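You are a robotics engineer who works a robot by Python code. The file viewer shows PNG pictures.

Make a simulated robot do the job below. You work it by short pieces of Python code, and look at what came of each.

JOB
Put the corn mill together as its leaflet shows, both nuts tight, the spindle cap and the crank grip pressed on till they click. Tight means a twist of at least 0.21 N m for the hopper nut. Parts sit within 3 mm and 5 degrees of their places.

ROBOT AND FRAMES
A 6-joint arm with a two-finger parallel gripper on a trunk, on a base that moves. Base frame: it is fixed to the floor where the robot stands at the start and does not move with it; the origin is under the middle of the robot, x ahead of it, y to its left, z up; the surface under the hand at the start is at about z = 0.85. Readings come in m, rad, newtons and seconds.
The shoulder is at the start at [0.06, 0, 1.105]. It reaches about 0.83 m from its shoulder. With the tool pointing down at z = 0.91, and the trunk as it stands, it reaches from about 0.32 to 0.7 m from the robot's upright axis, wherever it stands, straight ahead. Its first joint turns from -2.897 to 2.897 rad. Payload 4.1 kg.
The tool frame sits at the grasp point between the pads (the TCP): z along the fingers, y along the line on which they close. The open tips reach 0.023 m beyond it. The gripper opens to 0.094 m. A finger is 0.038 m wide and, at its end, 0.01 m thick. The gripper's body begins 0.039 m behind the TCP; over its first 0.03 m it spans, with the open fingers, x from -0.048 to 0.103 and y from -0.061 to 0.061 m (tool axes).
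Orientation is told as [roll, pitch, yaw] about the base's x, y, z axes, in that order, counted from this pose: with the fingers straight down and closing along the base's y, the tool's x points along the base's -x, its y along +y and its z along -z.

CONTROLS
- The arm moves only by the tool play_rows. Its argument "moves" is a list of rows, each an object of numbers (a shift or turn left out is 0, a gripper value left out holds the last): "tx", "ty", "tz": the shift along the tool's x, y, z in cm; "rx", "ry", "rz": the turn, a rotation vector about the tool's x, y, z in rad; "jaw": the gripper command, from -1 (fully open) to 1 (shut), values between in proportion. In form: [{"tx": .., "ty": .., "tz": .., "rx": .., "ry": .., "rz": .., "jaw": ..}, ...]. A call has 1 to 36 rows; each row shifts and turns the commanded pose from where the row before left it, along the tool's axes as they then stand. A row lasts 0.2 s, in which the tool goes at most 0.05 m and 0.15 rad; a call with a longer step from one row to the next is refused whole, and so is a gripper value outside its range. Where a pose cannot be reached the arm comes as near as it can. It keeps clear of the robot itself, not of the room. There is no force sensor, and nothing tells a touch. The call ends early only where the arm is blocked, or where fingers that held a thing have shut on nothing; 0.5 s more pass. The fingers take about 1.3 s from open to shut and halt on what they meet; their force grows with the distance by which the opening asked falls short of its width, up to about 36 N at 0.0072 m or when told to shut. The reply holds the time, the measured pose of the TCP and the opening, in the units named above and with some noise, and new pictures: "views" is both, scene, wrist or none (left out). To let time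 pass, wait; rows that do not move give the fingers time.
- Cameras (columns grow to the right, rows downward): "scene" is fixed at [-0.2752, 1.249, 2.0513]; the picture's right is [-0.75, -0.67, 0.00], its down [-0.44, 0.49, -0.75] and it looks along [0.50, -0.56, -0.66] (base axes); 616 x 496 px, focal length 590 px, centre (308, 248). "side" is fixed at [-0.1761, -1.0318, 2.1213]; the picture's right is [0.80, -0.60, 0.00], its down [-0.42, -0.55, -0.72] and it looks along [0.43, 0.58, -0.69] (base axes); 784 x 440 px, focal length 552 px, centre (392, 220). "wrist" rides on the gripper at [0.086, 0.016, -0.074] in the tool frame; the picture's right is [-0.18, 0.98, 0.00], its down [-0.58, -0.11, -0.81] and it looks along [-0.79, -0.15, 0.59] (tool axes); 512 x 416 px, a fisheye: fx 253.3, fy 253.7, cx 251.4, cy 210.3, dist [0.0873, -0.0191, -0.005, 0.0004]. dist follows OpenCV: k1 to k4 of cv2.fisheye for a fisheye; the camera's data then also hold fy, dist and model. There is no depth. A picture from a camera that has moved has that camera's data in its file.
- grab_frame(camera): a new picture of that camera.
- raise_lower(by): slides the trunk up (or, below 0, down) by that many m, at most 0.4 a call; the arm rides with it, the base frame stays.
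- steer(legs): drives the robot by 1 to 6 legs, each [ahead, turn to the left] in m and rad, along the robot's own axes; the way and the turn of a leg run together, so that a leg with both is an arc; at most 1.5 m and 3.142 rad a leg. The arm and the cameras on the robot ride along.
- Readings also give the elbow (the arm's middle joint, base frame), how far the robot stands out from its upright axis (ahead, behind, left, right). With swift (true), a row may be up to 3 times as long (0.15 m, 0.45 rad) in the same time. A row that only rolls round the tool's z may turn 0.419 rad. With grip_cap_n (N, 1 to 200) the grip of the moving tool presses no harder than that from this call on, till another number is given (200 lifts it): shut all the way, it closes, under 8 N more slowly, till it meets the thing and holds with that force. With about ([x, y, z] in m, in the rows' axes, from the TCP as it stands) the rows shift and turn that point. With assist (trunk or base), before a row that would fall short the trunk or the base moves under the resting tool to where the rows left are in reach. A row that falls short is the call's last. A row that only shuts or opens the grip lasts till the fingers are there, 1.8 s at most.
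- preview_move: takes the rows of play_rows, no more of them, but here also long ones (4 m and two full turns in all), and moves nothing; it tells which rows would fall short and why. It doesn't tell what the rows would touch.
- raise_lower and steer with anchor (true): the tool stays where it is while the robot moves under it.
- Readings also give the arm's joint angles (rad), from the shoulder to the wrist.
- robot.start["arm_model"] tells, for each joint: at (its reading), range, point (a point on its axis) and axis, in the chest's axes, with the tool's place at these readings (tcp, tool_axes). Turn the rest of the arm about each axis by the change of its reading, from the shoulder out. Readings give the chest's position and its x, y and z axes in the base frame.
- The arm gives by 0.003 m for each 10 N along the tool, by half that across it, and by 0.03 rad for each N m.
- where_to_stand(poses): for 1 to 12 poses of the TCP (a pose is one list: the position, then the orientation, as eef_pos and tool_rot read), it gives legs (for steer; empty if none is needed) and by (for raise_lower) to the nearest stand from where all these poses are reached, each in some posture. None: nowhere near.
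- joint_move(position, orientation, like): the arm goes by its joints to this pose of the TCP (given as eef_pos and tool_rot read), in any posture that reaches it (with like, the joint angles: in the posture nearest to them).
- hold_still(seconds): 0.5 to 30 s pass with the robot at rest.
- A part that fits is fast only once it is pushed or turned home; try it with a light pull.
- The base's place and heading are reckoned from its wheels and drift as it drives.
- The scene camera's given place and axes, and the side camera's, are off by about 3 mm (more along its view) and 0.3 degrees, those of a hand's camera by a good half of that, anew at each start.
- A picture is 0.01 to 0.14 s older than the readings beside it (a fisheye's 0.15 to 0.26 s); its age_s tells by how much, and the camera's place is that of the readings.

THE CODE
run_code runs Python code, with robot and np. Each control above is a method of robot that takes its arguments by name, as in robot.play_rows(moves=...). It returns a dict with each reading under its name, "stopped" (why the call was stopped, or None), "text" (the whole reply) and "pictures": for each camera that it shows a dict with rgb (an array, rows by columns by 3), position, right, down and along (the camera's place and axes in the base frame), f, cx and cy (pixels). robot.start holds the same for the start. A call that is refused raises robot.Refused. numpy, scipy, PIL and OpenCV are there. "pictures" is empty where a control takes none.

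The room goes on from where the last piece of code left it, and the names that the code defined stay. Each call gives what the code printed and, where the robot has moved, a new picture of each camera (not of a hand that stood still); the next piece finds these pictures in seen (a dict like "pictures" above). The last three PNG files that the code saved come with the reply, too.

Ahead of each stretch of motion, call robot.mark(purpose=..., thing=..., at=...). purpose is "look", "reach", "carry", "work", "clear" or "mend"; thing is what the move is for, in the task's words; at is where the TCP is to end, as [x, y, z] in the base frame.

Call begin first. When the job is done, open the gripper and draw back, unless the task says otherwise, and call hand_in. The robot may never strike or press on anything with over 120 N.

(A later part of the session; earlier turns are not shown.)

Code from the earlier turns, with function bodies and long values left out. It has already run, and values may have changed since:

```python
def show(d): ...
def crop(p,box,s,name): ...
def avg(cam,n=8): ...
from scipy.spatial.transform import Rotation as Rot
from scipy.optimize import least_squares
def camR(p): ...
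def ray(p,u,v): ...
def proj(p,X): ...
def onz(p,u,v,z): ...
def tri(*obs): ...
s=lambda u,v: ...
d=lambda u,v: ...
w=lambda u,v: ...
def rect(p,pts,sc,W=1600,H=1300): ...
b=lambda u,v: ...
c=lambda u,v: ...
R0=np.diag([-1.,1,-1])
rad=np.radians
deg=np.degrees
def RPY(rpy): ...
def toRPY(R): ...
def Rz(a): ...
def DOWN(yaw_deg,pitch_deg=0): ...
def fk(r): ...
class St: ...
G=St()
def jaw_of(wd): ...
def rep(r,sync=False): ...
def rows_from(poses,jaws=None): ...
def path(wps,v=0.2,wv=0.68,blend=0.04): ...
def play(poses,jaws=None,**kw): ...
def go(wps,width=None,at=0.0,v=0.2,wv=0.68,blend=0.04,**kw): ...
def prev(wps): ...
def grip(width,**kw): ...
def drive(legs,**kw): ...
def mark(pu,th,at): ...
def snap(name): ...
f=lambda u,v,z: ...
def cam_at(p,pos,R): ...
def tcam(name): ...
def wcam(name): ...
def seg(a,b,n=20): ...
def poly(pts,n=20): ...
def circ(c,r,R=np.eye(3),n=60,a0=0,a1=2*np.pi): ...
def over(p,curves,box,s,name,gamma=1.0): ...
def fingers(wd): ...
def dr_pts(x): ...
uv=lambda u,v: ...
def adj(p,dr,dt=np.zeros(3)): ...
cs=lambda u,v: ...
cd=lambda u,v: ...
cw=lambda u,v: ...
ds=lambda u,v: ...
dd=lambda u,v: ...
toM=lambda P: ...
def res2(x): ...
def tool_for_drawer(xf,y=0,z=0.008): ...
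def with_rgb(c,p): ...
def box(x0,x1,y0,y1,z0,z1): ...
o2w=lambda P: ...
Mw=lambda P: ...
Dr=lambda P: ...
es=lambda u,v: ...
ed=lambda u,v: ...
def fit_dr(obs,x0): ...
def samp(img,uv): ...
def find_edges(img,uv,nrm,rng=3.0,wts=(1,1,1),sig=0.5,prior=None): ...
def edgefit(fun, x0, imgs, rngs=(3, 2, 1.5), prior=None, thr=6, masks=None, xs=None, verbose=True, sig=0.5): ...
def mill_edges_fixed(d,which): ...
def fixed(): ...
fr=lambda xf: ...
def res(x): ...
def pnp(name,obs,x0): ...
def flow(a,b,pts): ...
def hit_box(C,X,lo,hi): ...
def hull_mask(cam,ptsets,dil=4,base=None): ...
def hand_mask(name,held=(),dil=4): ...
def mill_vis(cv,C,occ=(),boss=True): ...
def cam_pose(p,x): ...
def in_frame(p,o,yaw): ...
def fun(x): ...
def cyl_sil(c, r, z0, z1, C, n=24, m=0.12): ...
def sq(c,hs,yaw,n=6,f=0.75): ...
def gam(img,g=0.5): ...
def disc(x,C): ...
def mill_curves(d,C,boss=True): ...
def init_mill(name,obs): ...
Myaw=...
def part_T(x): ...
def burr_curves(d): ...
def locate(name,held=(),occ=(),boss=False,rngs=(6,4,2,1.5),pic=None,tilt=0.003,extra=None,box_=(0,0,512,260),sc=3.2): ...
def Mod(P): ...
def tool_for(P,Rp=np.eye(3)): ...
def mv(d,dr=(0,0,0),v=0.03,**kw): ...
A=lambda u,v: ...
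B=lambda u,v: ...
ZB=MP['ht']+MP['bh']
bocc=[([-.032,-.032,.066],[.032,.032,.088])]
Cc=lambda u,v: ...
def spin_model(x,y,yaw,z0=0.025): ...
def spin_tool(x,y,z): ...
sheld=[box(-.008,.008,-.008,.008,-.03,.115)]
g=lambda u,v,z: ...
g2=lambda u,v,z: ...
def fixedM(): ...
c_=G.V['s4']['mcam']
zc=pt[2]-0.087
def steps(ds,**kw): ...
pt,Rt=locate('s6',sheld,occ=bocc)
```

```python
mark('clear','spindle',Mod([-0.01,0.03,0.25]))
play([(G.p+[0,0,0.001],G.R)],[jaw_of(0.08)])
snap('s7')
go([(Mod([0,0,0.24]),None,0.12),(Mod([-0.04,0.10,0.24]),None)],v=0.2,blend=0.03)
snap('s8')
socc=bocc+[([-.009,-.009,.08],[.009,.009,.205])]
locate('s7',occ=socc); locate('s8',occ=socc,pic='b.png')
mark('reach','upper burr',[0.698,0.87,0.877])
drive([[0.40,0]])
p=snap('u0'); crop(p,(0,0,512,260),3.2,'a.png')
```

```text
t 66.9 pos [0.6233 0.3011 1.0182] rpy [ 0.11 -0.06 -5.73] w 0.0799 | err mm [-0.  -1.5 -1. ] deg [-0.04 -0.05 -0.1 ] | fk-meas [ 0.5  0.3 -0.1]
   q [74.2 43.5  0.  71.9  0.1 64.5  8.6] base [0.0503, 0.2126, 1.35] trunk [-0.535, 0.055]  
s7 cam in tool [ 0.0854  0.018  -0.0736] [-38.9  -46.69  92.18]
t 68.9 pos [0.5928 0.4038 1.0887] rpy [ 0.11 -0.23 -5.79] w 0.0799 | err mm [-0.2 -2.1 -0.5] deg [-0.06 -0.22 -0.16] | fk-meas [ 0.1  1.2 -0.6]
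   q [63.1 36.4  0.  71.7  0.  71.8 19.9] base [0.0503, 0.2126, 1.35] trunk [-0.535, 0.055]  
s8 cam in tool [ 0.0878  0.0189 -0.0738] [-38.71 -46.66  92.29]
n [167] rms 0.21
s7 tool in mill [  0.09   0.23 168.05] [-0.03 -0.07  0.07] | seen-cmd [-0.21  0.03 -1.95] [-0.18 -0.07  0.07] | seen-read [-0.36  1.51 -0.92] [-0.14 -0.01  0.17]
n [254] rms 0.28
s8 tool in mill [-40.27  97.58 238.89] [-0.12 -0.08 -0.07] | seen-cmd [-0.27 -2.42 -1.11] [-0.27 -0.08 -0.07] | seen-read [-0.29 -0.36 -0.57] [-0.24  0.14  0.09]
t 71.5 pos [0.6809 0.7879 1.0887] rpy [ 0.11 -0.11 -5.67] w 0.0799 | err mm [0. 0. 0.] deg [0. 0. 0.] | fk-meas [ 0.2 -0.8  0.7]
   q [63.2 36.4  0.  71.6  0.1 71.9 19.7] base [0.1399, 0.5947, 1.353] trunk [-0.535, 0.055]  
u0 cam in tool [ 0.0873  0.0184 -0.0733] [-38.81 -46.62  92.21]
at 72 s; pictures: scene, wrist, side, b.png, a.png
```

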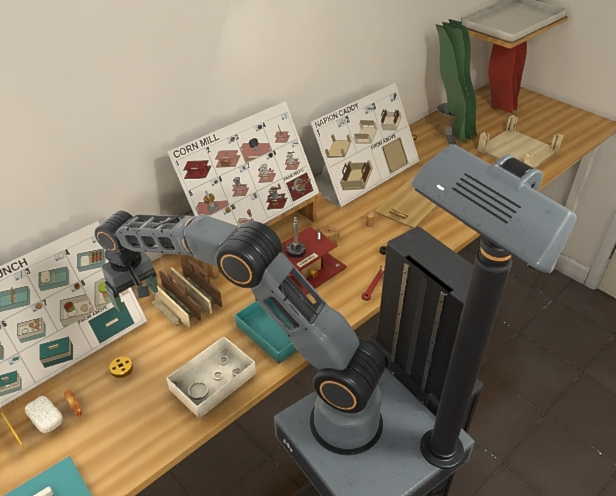

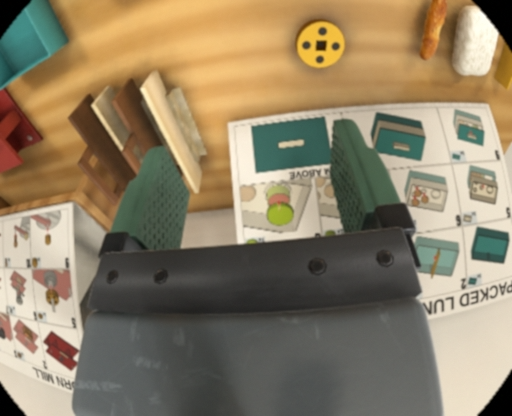

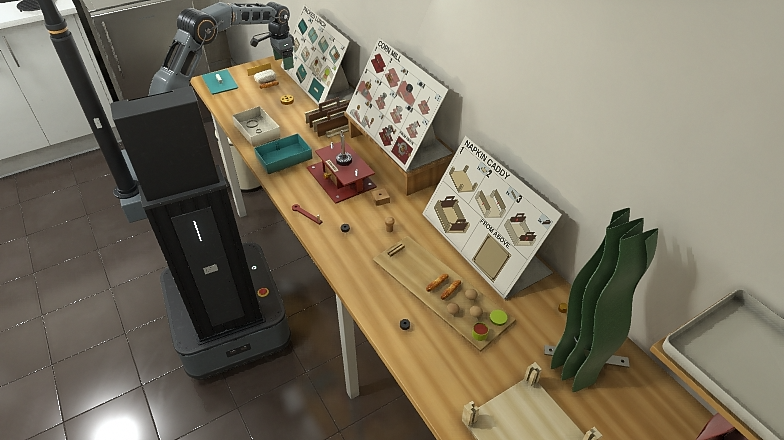

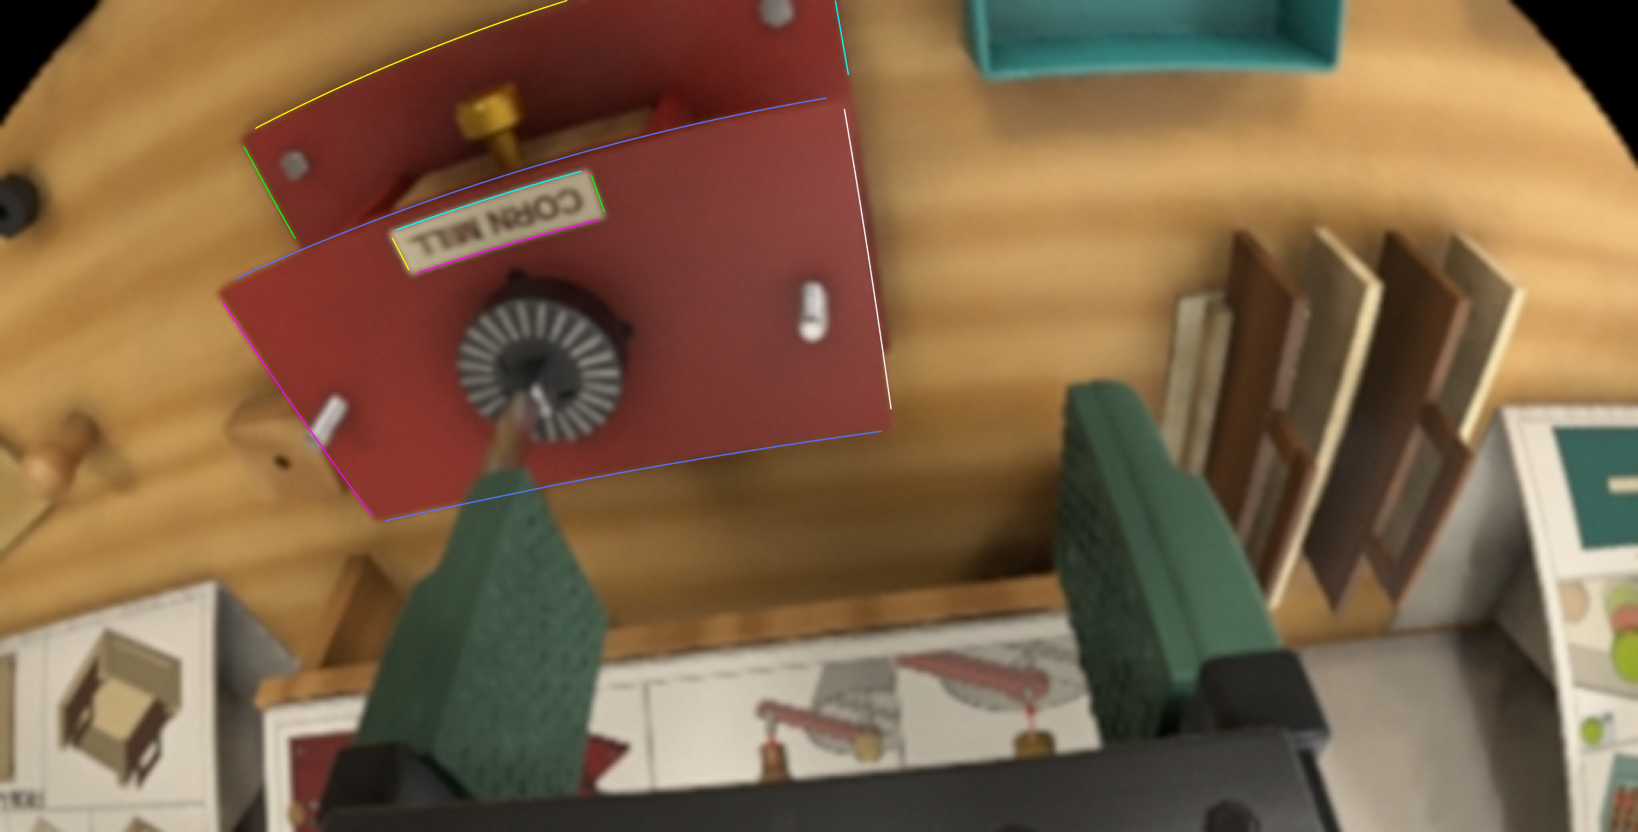

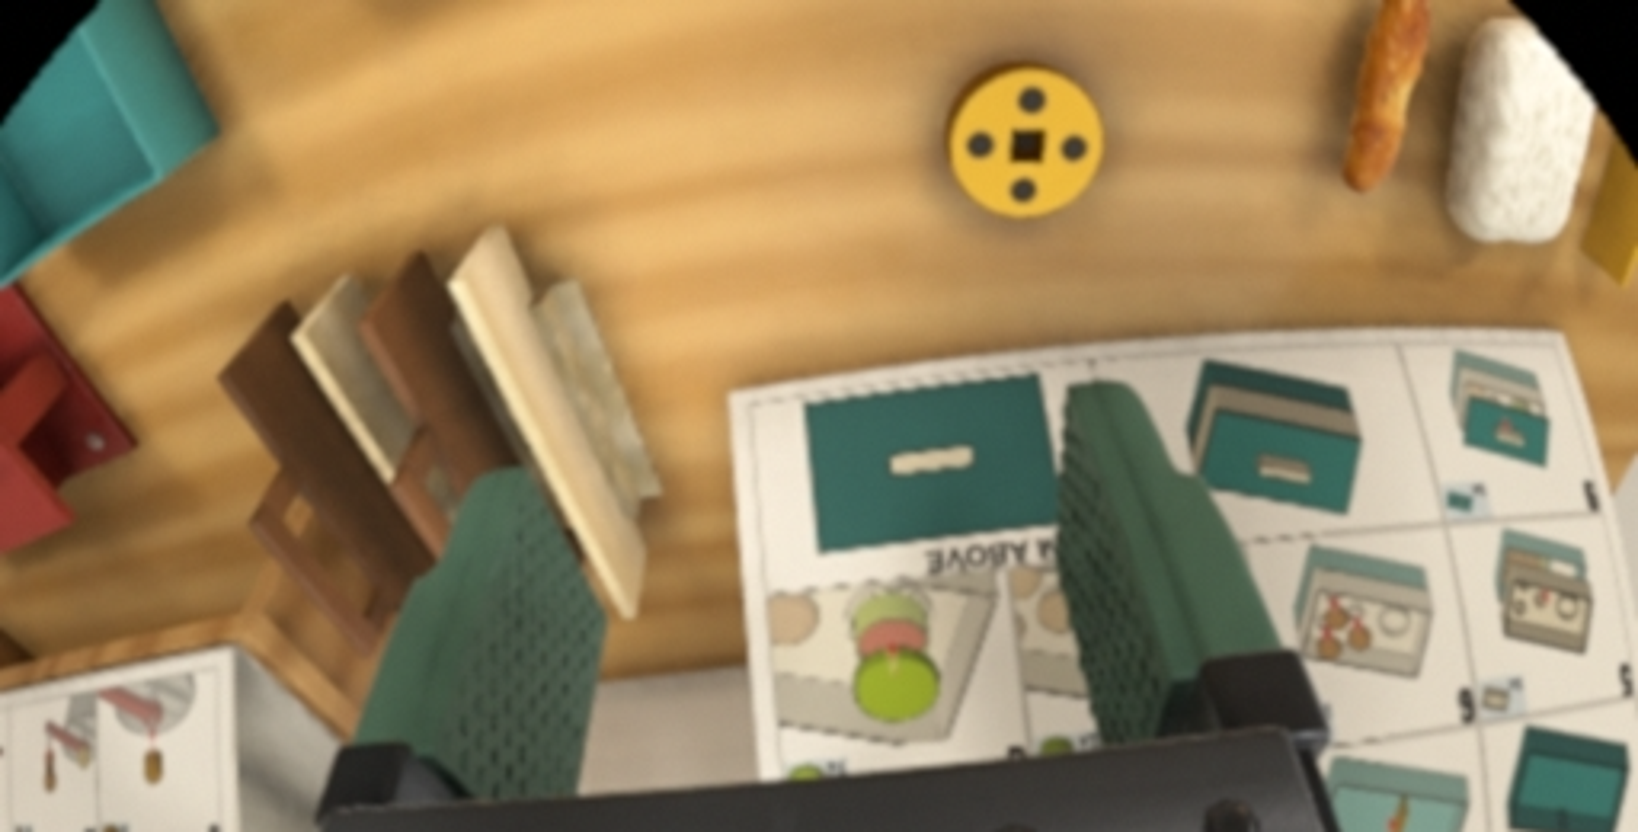

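```python
p=wcam('u0'); ZT=0.8503
Q=[onz(p,u/3.2,v/3.2,ZT+0.017) for u,v in [(1031,100),(1073,148),(1022,190),(980,144)]]; cen=np.mean(Q,0); v_=Q[2]-Q[0]; yw=np.arctan2(v_[1],v_[0]); print(cen,deg(yw),np.linalg.norm(v_)/2)
def brass(x,C):
    return cyl_sil(x[:2],x[2],ZT,ZT+x[3],C)+sq([x[0],x[1],ZT+x[3]],x[4],x[5])+[circ([x[0]+x[6]*np.cos(x[5]+k*np.pi/2),x[1]+x[6]*np.sin(x[5]+k*np.pi/2),ZT+x[3]],x[7],n=14) for k in range(4)]
x0=np.array([cen[0],cen[1],0.028,0.017,0.0062,yw,0.017,0.005])
UB=edgefit(lambda x:[[proj(p,X) for X in brass(x,p['position'])]],x0,[p['rgb']],thr=3,prior=lambda x:[(x[3]-0.017)/0.0003]); print(UB,deg(UB[5]))
def fkq(q,r=None):
    r=dict(r or G.r); r['joint angles']=q; return fk(r)
def ik(p,R,q0,r=None):
    idx=[0,1,3,4,5,6]; q=np.array(q0,float)
    def res(z):
        q[idx]=z; pp,RR=fkq(q,r); return np.r_[pp-p,0.2*Rot.from_matrix(RR@R.T).as_rotvec()]
    o=least_squares(res,q[idx].copy()); q[idx]=o.x; return q.copy(),np.linalg.norm(o.fun)
def ikpath(poses,q0=None,r=None,every=3):
    q=np.array(G.r['joint angles'] if q0 is None else q0)
    for i,(p_,R_) in enumerate(poses):
        q,e=ik(p_,R_,q,r)
        if i%every==0 or i==len(poses)-1: print(i,np.round(p_,3),deg(q).round(0),round(e*1e3,1))
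    return q
def LEAN(az,th):  # fingers point towards azimuth az, camera on top, th from the vertical
    return Rz(rad(az))@Rot.from_euler('y',-rad(th)).as_matrix()@Rz(np.pi)@R0
az=-18; Ru=LEAN(az,50); print(Ru)
corner=np.array([-0.019,0,0.023])
pg=np.array([UB[0],UB[1],ZT+0.002])-Ru@corner; print(pg,'cam',pg+Ru@G.HEp,'box',pg+Ru@[-.048,0,-.039])
wps=[([0.675,0.84,1.04],DOWN(70)),([0.68,0.865,0.99],LEAN(az-15,20)),(pg+[0,0,0.05],Ru)]
q=ikpath(path(wps)); q=ikpath([(pg,Ru),(pg+[-0.03,0,0.12],Ru),(pg+[-0.02,0,0.24],Ru)],q,every=1)
r2=dict(G.r); r2['chest position']=np.array(G.r['chest position'])-0.54*np.array(G.r['chest axes'][0])
ikpath([(Mod([0,0,z])-Ru@corner,Ru) for z in (0.23,0.15,0.085)],q,r2,1)
```

```text
[0.7066 0.8624 0.8673] -13.38574699171871 0.016946944388587837
n [140] rms 0.16
[ 0.7069  0.8628  0.0272  0.017   0.0058 -0.229   0.017   0.0045] -13.119892281931405
[[ 0.6113 -0.309   0.7286]
 [-0.1986 -0.9511 -0.2367]
 [ 0.766  -0.     -0.6428]]
[0.7017 0.8644 0.8816] cam [0.6955 0.8497 0.9951] box [0.644  0.8832 0.8699]
0 [0.681 0.789 1.087] [63. 36.  0. 72.  0. 72. 18.] 0.0
3 [0.679 0.803 1.074] [61. 38.  0. 72.  0. 70. -1.] 0.0
6 [0.677 0.819 1.06 ] [ 60.  39.   0.  73.   0.  68. -22.] 0.0
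9 [0.676 0.835 1.045] [ 58.  40.   0.  72.   0.  67. -43.] 0.0
12 [0.676 0.845 1.031] [ 56.  42.   0.  73.  -4.  65. -61.] 0.0
15 [0.677 0.852 1.016] [ 54.  43.   0.  74. -11.  61. -77.] 0.0
18 [0.679 0.859 1.002] [ 52.  43.   0.  78. -18.  55. -93.] 0.0
21 [0.683 0.865 0.983] [  50.   42.    0.   84.  -29.   45. -101.] 0.0
24 [0.697 0.865 0.944] [ 47.  46.   0.  92. -73.  34. -67.] 0.0
26 [0.702 0.864 0.932] [ 46.  48.   0.  94. -90.  35. -53.] 0.0
0 [0.702 0.864 0.882] [ 46.  55.   0.  92. -97.  36. -46.] 0.0
1 [0.672 0.864 1.002] [ 44.  36.   0. 102. -82.  37. -61.] 0.0
2 [0.682 0.864 1.122] [ 45.  25.   0.  95. -62.  42. -87.] 0.0
0 [0.618 0.304 1.109] [ 52.  31.   0.  88. -61.  37. -93.] 0.0
1 [0.618 0.304 1.029] [ 52.  38.   0.  91. -75.  33. -76.] 0.0
2 [0.618 0.304 0.964] [ 52.  46.   0.  91. -86.  32. -63.] 0.0
at 72 s; pictures: none, as the robot has not moved
```

```python
mark('reach','upper burr',pg)
go(wps)
snap('u1'); p=wcam('u1')
x0=UB.copy()
UB1=edgefit(lambda x:[[proj(p,X) for X in brass(x,p['position'])[4:]]],x0,[p['rgb']],rngs=(5,3,2,1.5),thr=3,prior=lambda x:[(x[3]-0.017)/0.0001,(x[2]-.0275)/.001]); print(UB1,deg(UB1[5]))
over(p,brass(UB1,p['position'])[4:]+[circ([UB1[0],UB1[1],ZT+.017],.0275)],(100,40,420,260),5,'a.png')
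```

```text
t 77.2 pos [0.7001 0.8629 0.9309] rpy [ -0.17  50.02 162.26] w 0.0799 | err mm [-1.6 -1.5 -0.7] deg [ 0.1  -0.05  0.39] | fk-meas [-0.2  0.5  0.9]
   q [ 46.4  47.5   0.   94.8 -90.9  35.  -52.8] base [0.1398, 0.5944, 1.353] trunk [-0.535, 0.055]  
u1 cam in tool [ 0.086   0.0145 -0.0747] [-38.79 -46.82  92.36]
n [80] rms 0.06
[ 0.7059  0.8626  0.0275  0.017   0.006  -0.216   0.0168  0.0047] -12.378162093199927
at 77 s; pictures: scene, wrist, side, a.png
```

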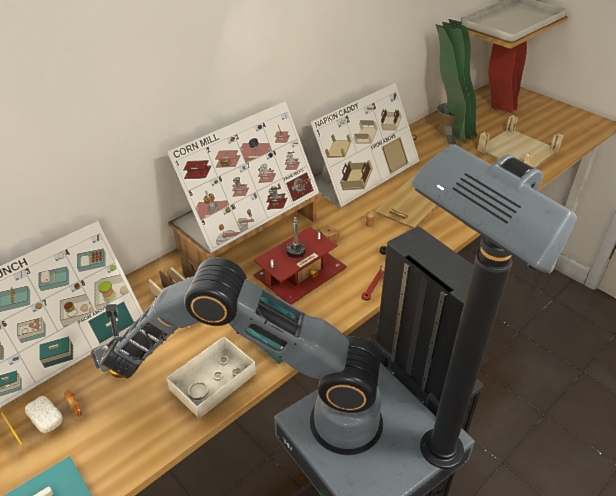

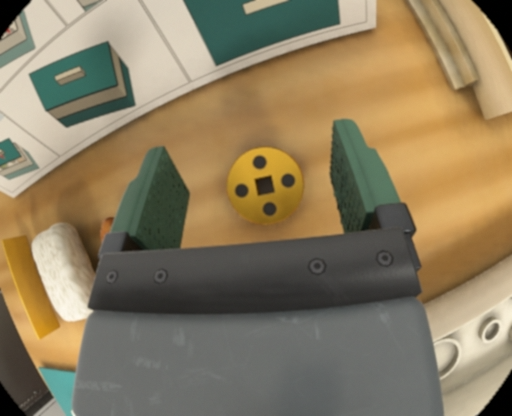

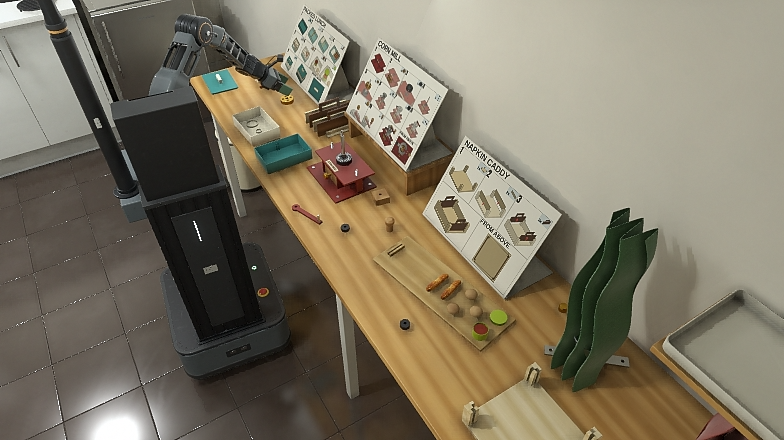

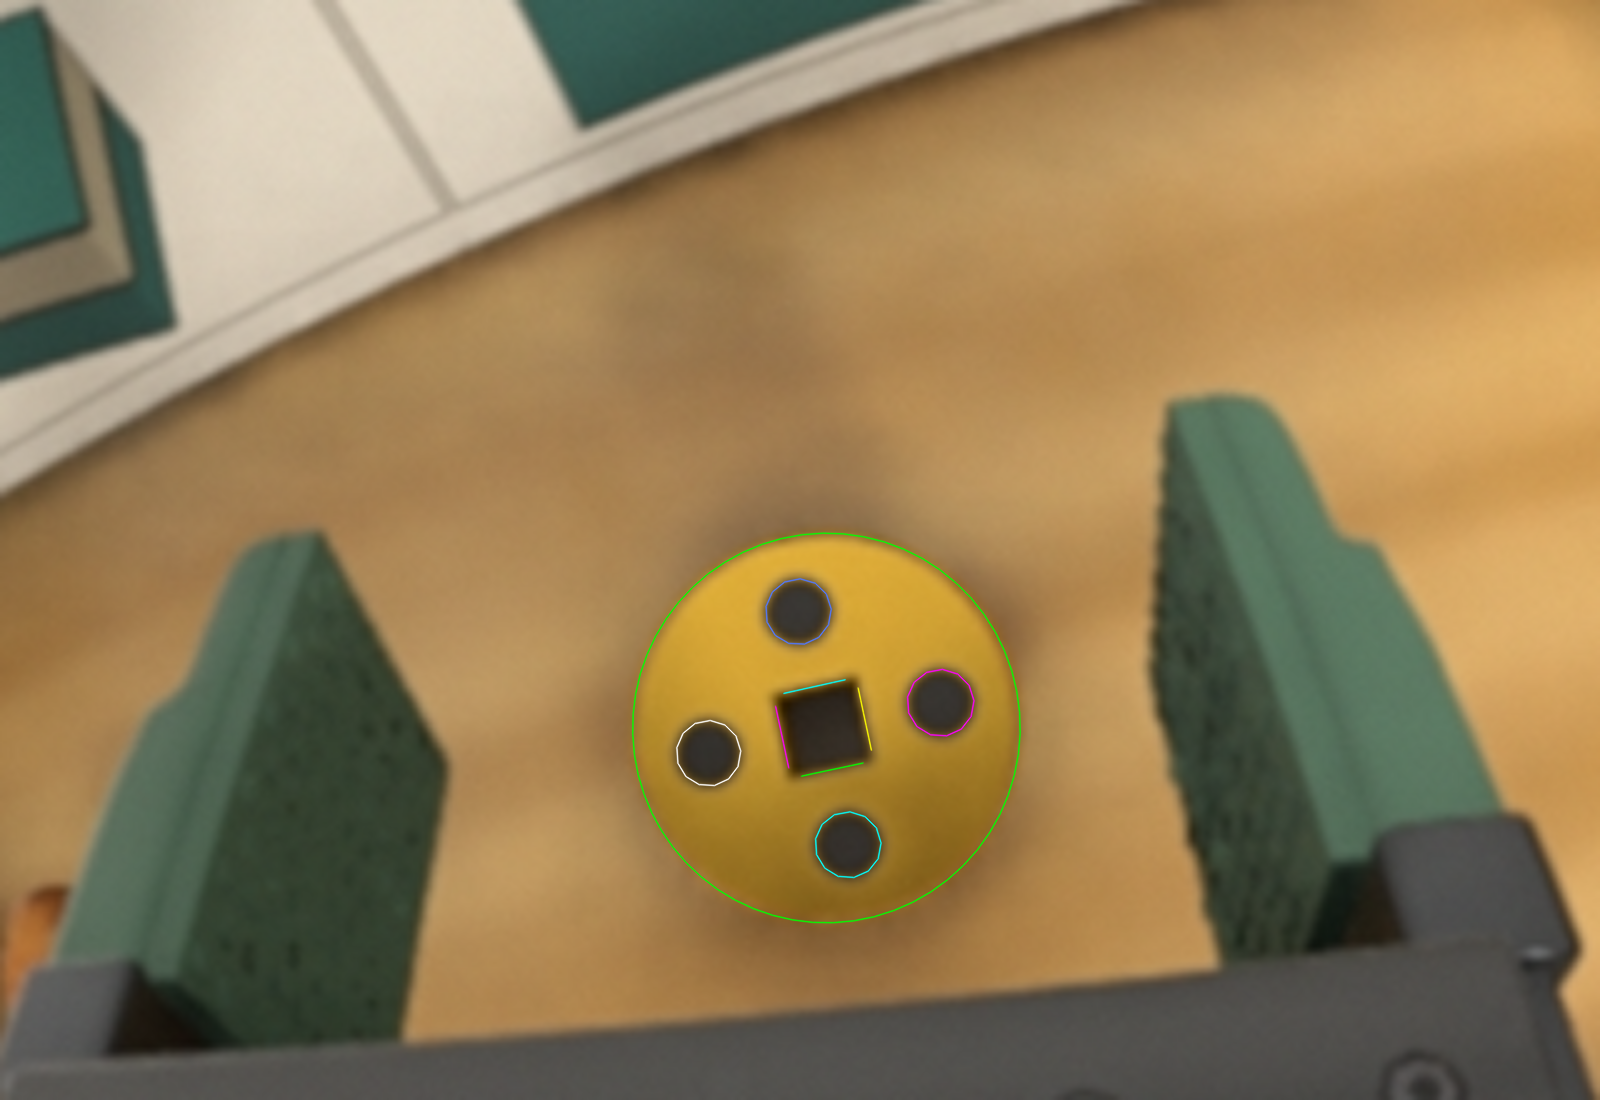

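```python
pg=np.array([UB1[0],UB1[1],ZT+0.0022])-Ru@corner
go([(pg,None)],v=0.07)
snap('u2'); grip(0); snap('u3')
crop(np.hstack([G.V['u2']['rgb'][110:260,160:350],G.V['u3']['rgb'][110:260,160:350]]),(0,0,380,150),4.4,'a.png')
```

```text
t 78.7 pos [0.7006 0.8639 0.8812] rpy [ -0.29  50.02 162.15] w 0.0799 | err mm [-0.1 -0.3 -0.6] deg [ 0.17 -0.07  0.37] | fk-meas [-0.4 -0.5  0.4]
   q [ 46.4  54.5   0.   92.4 -97.4  35.4 -44.7] base [0.1398, 0.5944, 1.353] trunk [-0.535, 0.055]  
u2 cam in tool [ 0.0846  0.0165 -0.0749] [-38.86 -46.68  92.38]
t 80.0 pos [0.7002 0.8644 0.8813] rpy [ -0.29  49.96 161.98] w 0.0553 | err mm [-0.5  0.2 -0.5] deg [ 0.19 -0.02  0.19] | fk-meas [-0.  -1.   0.3]
   q [ 46.4  54.5   0.   92.4 -97.4  35.4 -44.6] base [0.1398, 0.5944, 1.353] trunk [-0.535, 0.055]  
u3 cam in tool [ 0.0845  0.0167 -0.0748] [-38.71 -46.72  92.28]
at 80 s; pictures: scene, wrist, side, a.png
```

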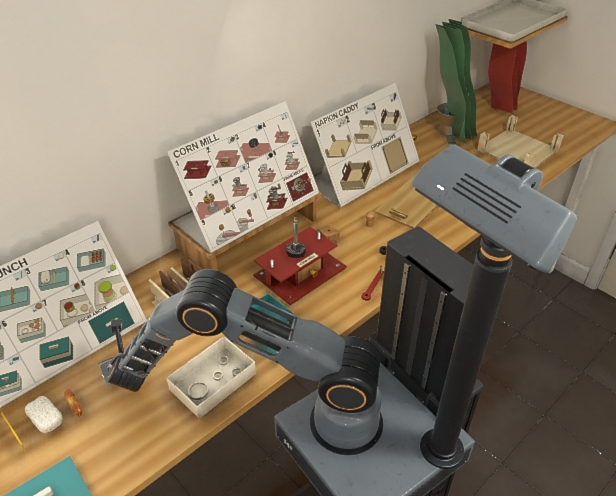

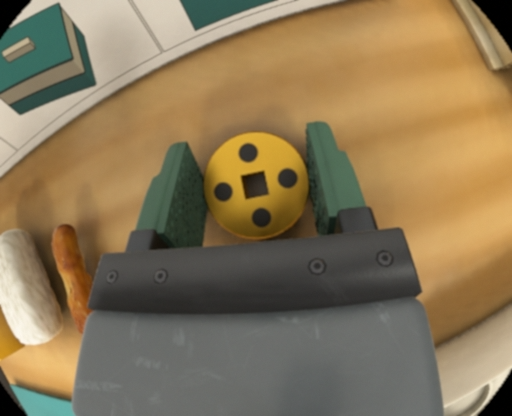

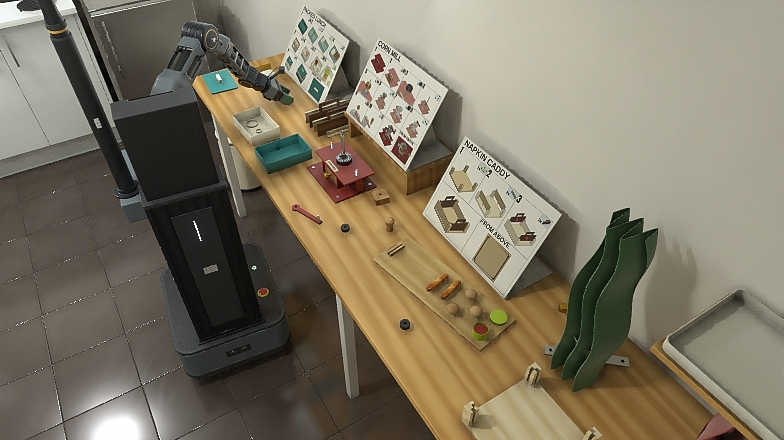

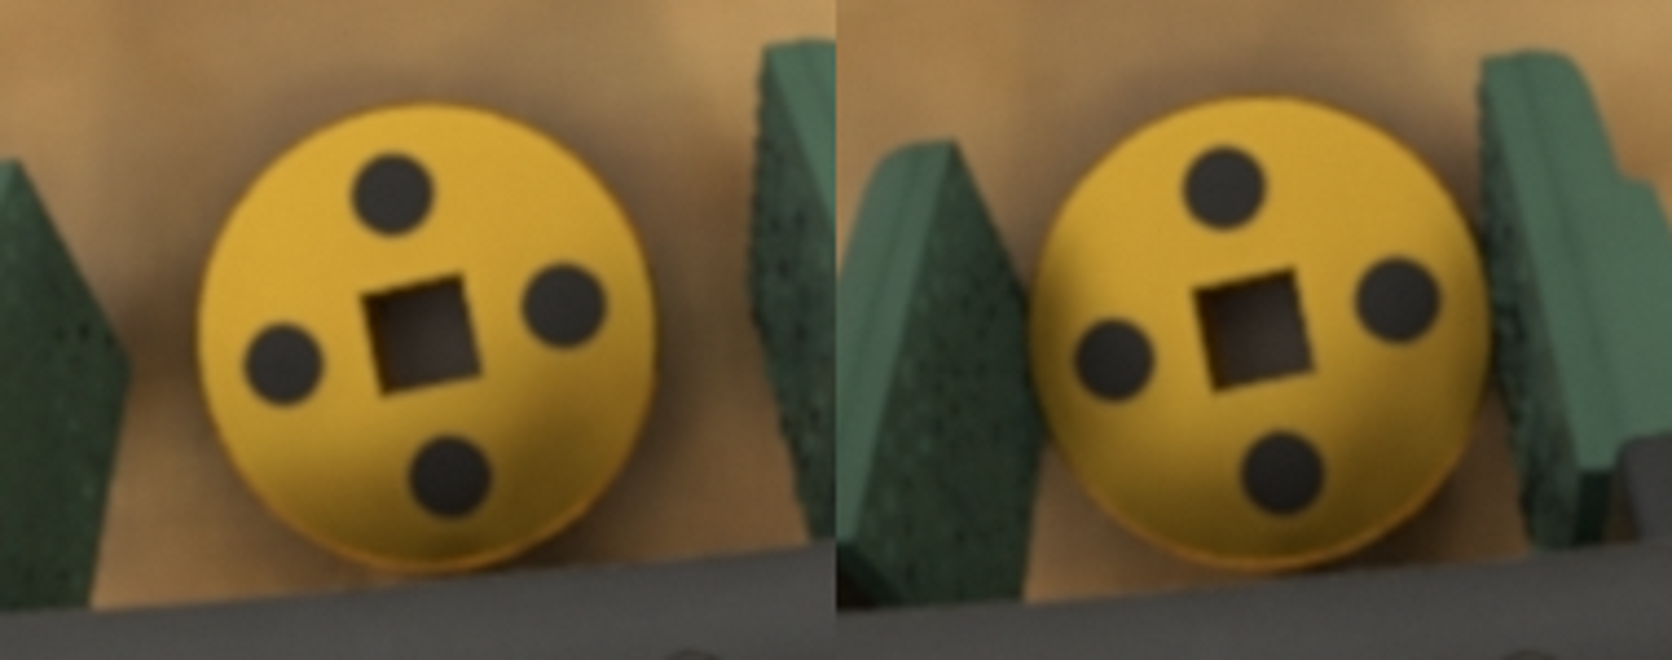

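```python
mark('carry','upper burr',Mod([0,0,0.115]))
go([(pg+[0,0,0.03],None,0.08),(pg+[-0.03,0,0.24],LEAN(-11.5,50))],v=0.18)
snap('u4'); print(flow('u3','u4',[(248,152),(288,178),(262,217),(223,191)]))
drive([[-0.54,0]])
p=snap('u5'); print(flow('u3','u5',[(248,152),(288,178),(262,217),(223,191)])); crop(p,(0,0,512,416),3,'a.png')
```

```text
t 82.3 pos [0.6701 0.865  1.1201] rpy [  0.06  50.02 168.68] w 0.0553 | err mm [-0.6  0.8 -1.7] deg [-0.04 -0.01  0.13] | fk-meas [ 0.3 -1.6  1.4]
   q [ 45.7  21.6   0.  100.3 -64.6  35.6 -89.2] base [0.1398, 0.5944, 1.353] trunk [-0.535, 0.055]  
u4 cam in tool [ 0.086   0.0145 -0.0743] [-38.85 -46.64  92.45]
[[-0.0273  0.0388]
 [-0.1104  0.0365]
 [-0.1103  0.0671]
 [-0.0467 -0.0491]]
t 85.2 pos [0.5581 0.3507 1.1214] rpy [  0.    50.08 168.28] w 0.0553 | err mm [0. 0. 0.] deg [0. 0. 0.] | fk-meas [-0.1  0.6 -0.1]
   q [ 45.7  21.6   0.  100.4 -64.7  35.5 -89. ] base [0.0235, 0.084, 1.35] trunk [-0.535, 0.055]  
u5 cam in tool [ 0.0852  0.0152 -0.0745] [-38.78 -46.78  92.31]
[[ 0.1291 -0.0282]
 [-0.0479 -0.236 ]
 [-0.1115 -0.779 ]
 [ 0.6023 -0.3056]]
at 85 s; pictures: scene, wrist, side, a.png
```

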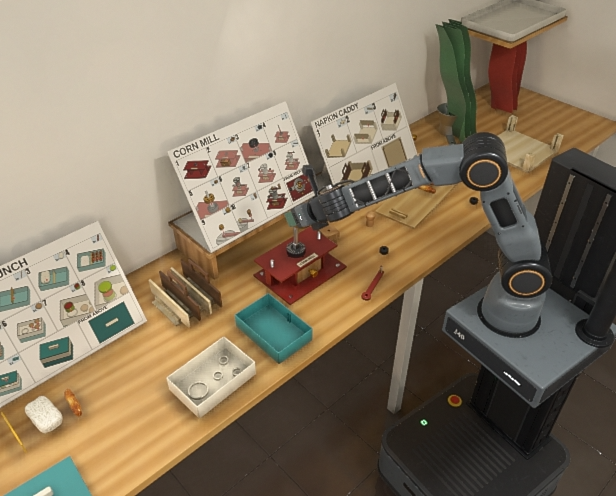

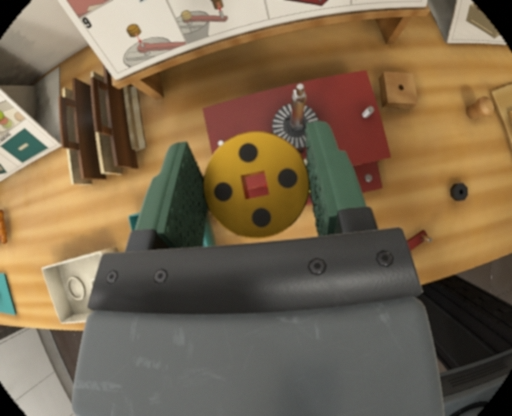

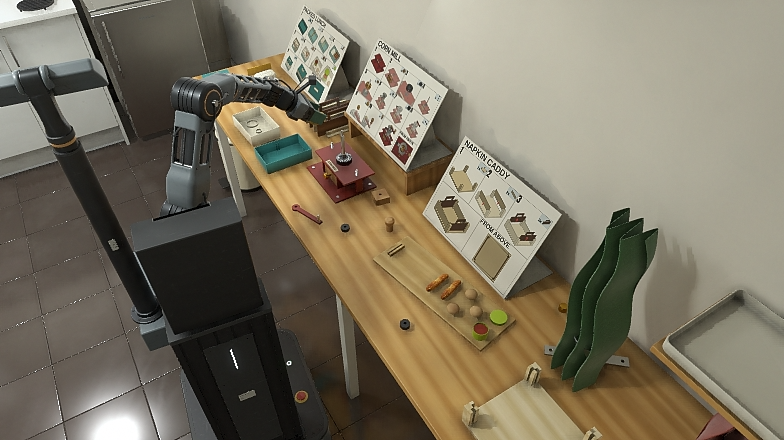

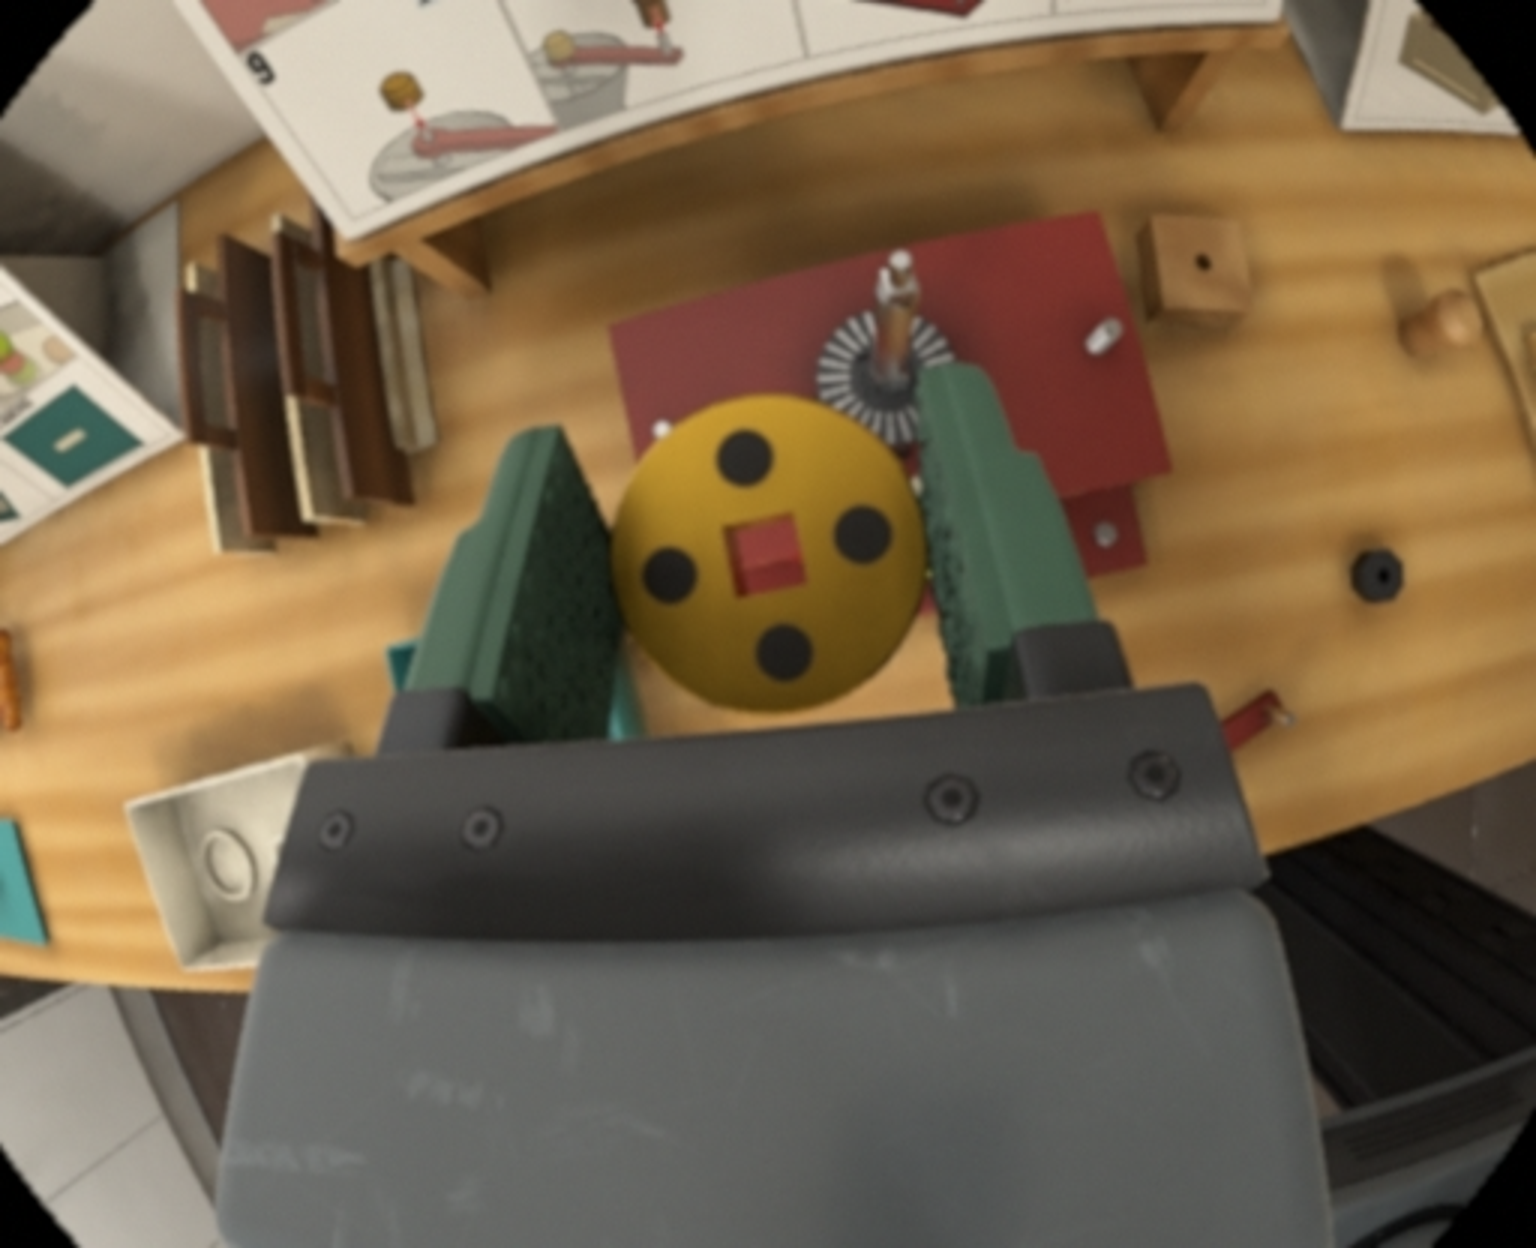

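```python
Mo,Myaw=init_mill('u5',[([.06,.112,.0675],np.array([609,327])/3),([.06,-.112,.0675],np.array([1100,211])/3),([-.06,-.112,.0675],np.array([1173,470])/3),([-.1,-.115,.006],np.array([1147,563])/3)])
Rl=RPY(G.V['u3']['r']['tool_rot']).T@Rz(UB1[5])   # burr axes in the tool
def ucurves(x):
    R=Rl@Rot.from_rotvec(x[3:6]).as_matrix(); T=lambda P:x[:3]+P@R.T
    return [T(X) for X in sq([0,0,0],x[6],0,8)+[circ([x[7]*np.cos(k*np.pi/2),x[7]*np.sin(k*np.pi/2),0.0002],x[8],n=20) for k in range(4)]+[circ([0,0,-.001],.028,n=30,a0=rad(-70),a1=rad(70)),circ([0,0,-.001],.028,n=20,a0=rad(110),a1=rad(165)),circ([0,0,-.001],.028,n=20,a0=rad(195),a1=rad(250))]]
for nm in ('u3','u4','u5'):
    tc=tcam(nm); o_,d_=ray(tc,255.2,185); x0=np.r_[o_+d_*0.1285,0,0,0,.0061,.017,.0048]; sg=np.array([.01]*3+[.01,.01,.1]+[.001]*3)
    xu=edgefit(lambda x:[[proj(tc,X) for X in ucurves(x)]],x0,[tc['rgb']],prior=lambda x:(x-x0)/sg*0.3,thr=3); print(nm,xu[:3]*1e3,deg(xu[3:6]),xu[6:]*1e3)
    if nm=='u3': print('top z',(G.V[nm]['cmd'][0]+RPY(G.V[nm]['r']['tool_rot'])@xu[:3])[2]-ZT)
uR=Rl@Rot.from_rotvec(xu[3:6]).as_matrix(); uT=xu[:3].copy(); uheld=[uT+circ([0,0,0],.029)@uR.T]
pt,Rt=locate('u5',uheld,occ=socc,pic='a.png',box_=(180,50,420,220),sc=6)
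c7=G.V['s7']['mcam']; c5=G.V['u5']['mcam']
print('spindle top',onz(c5,899.5/3,260/3,0.201)*1e3)
over(c7,spin_model(0,0,0,0.083)[:1]+[circ([0,0,.179],.006),box(-.004,.004,-.004,.004,.179,.188)],(205,70,305,250),7,'b.png')
over(c5,[circ([0,0,.201],.003),circ([0,0,.179],.006)],(275,75,325,140),18,'c.png')
```

```text
init [0.6246 0.2992 0.8466] -5.583202243479337 [ 0.3 -0.2 -0.6 -0.3 -0.   0.4  0.4  0.1]
n [180] rms 0.22
u3 [-9.6415 -0.1178 12.9544] [ 0.4961  2.6167 -0.5387] [ 6.1542 17.0411  4.879 ]
top z 0.015824220989173243
n [182] rms 0.16
u4 [-9.6354 -0.0911 13.0039] [ 0.1455 -1.4126 -0.7825] [ 6.3998 17.0192  4.8748]
n [182] rms 0.2
u5 [-10.3926  -0.233   13.7002] [-0.3712 -0.1593 -0.7594] [ 6.3156 17.1672  4.8971]
n [109] rms 0.15
u5 tool in mill [-71.24  43.96 272.92] [  0.01  50.14 174.  ] | seen-cmd [ 0.   -0.82 -1.91] [-0.02 -0.06  0.12] | seen-read [ 0.   -0.82 -1.91] [-0.02 -0.06  0.12]
spindle top [  0.3037   0.7291 201.    ]
at 85 s; pictures: a.png, b.png, c.png
```

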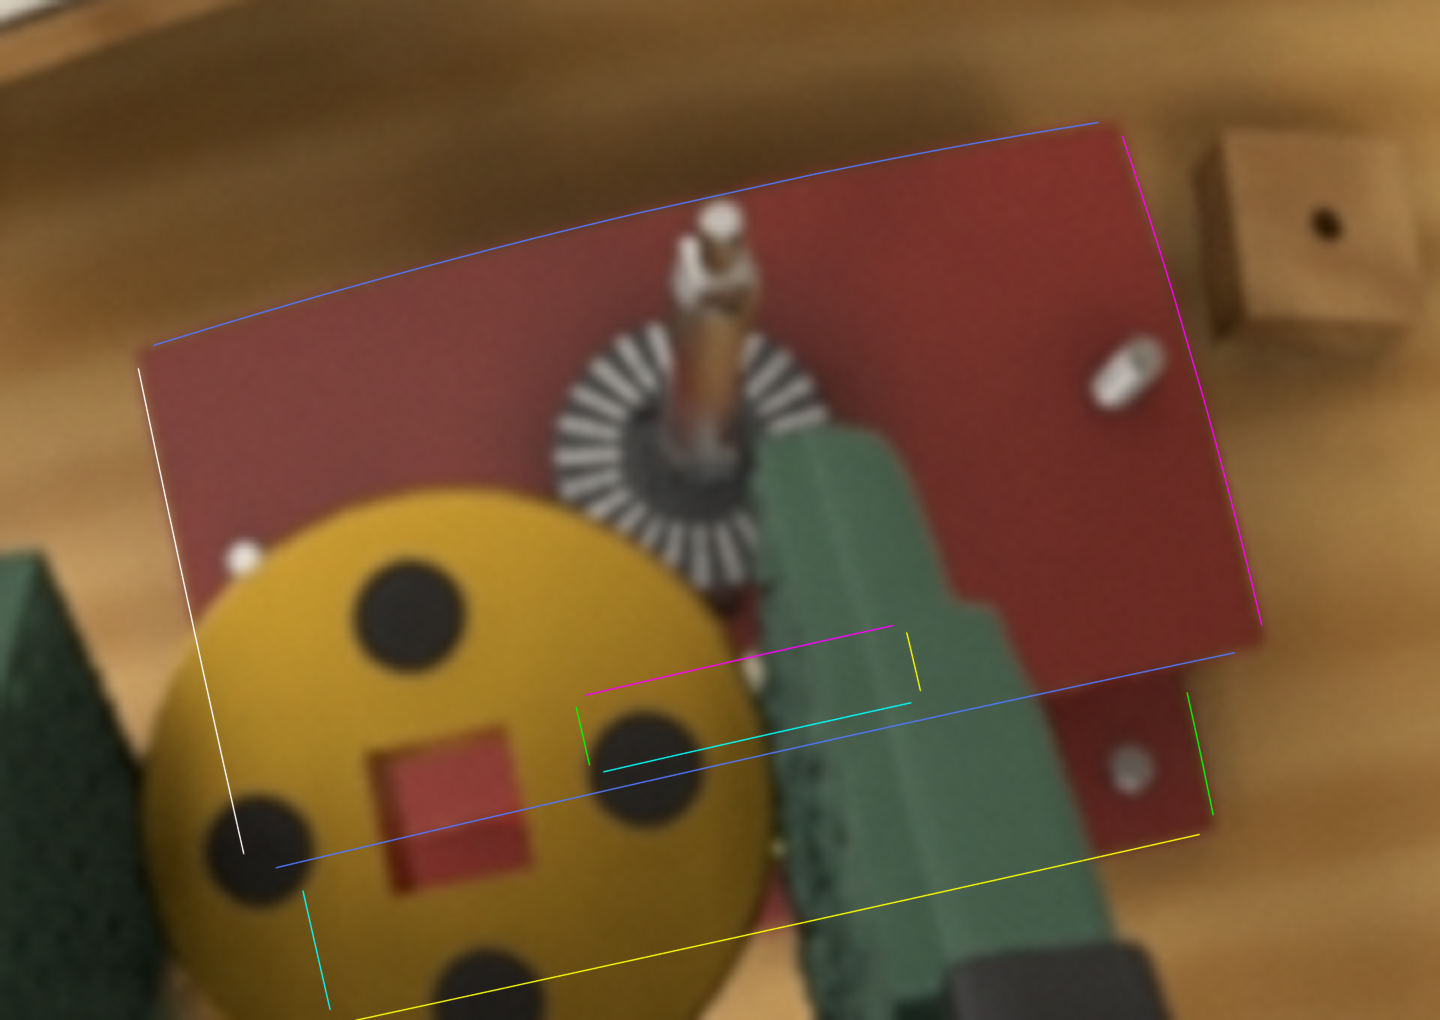

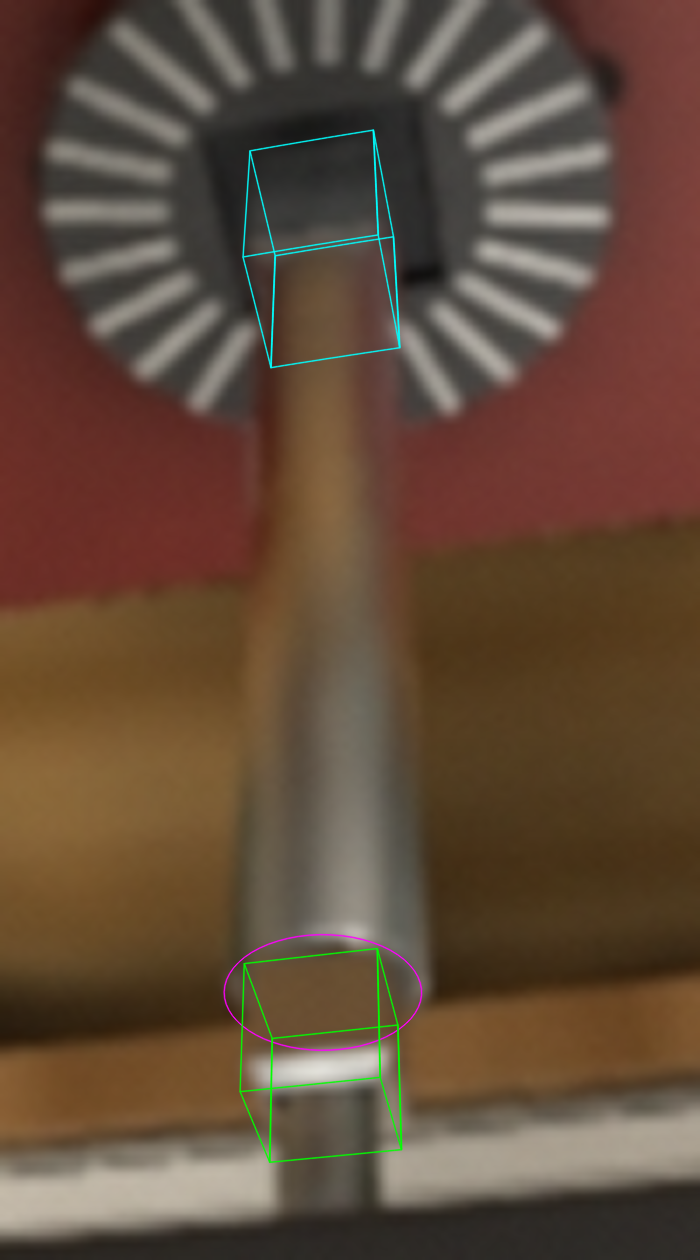

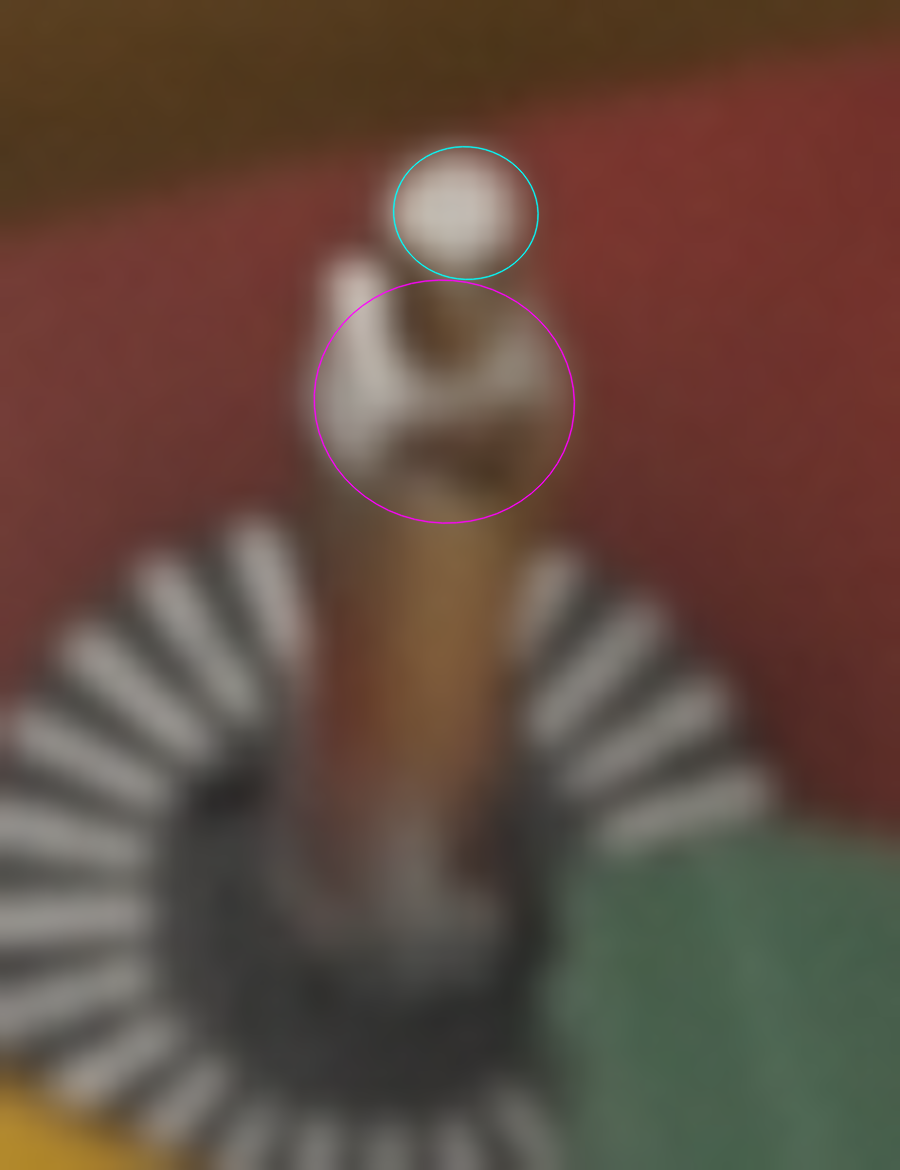

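```python
uR=Rl@Rz(rad(-0.76)); uT=np.array([-9.7,-0.12,13.06])*1e-3; hR=uR; hp=uT+uR@[0,0,-0.016]
def resync(name):
    global Mo,Myaw
    pt,Rt=G.V[name]['mill']; pc,Rc=G.V[name]['cmd']; Rr=RPY(G.V[name]['r']['tool_rot'])
    Myaw=Rot.from_matrix(Rr@Rt.T).as_euler('xyz')[2]; Mo=pc-Rz(Myaw)@pt; print('mill',Mo,deg(Myaw))
resync('u5'); Mo[2]=0.8497
def part(pt,Rt,z=0): print('part',((pt+Rt@hp-[0,0,z])*1e3).round(2),deg(Rot.from_matrix(Rt@hR).as_rotvec()).round(2))
p1,R1=tool_for([0.0003,0.0004,0.193],Rz(rad(-0.3)))
go([(Mod(p1+[0,0,0.028]),Rz(Myaw)@R1),(Mod(p1+[0,0,0.014]),None,0.04),(Mod(p1),None,0.03)],v=0.14,blend=0.03)
snap('u6'); pt,Rt=locate('u6',uheld,occ=socc); part(pt,Rt)
def holeview(name,zs=0.179):
    pt,Rt=G.V[name]['mill']; c_=G.V[name]['mcam']; T=lambda P:pt+(hp+P@hR.T)@Rt.T
    over(c_,[],(233,163,277,207),20,'a.png',0.8)
    over(c_,[T(np.vstack(sq([0,0,0],.0063,0,4,1))),T(np.vstack(sq([0,0,.016],.0063,0,4,1))),circ([.0003,.0004,zs],.006),circ([.0003,.0004,.201],.003)],(233,163,277,207),20,'b.png',0.8)
holeview('u6')
```

```text
mill [0.6246 0.2999 0.8485] -5.706749390166068
t 87.5 pos [0.6219 0.3028 1.0755] rpy [  0.06  49.96 169.48] w 0.0553 | err mm [0.7 2.  1. ] deg [-0.22  0.04  0.11] | fk-meas [ 0.4 -0.2 -0.5]
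   q [ 54.8  30.8   0.   94.7 -70.2  26.4 -89.1] base [0.0278, 0.0821, 1.352] trunk [-0.535, 0.055]  
u6 cam in tool [ 0.0841  0.0155 -0.0743] [-38.75 -46.75  92.49]
n [43] rms 0.13
u6 tool in mill [ -3.92  -1.95 225.97] [  0.11  50.01 175.12] | seen-cmd [-0.46 -2.51  1.14] [-0.26 -0.02 -0.  ] | seen-read [-0.93 -4.6   0.17] [-0.04 -0.04 -0.11]
part [ -0.15  -2.25 194.14] [-0.26 -0.03 -0.3 ]
at 87 s; pictures: scene, wrist, side, a.png, b.png
```

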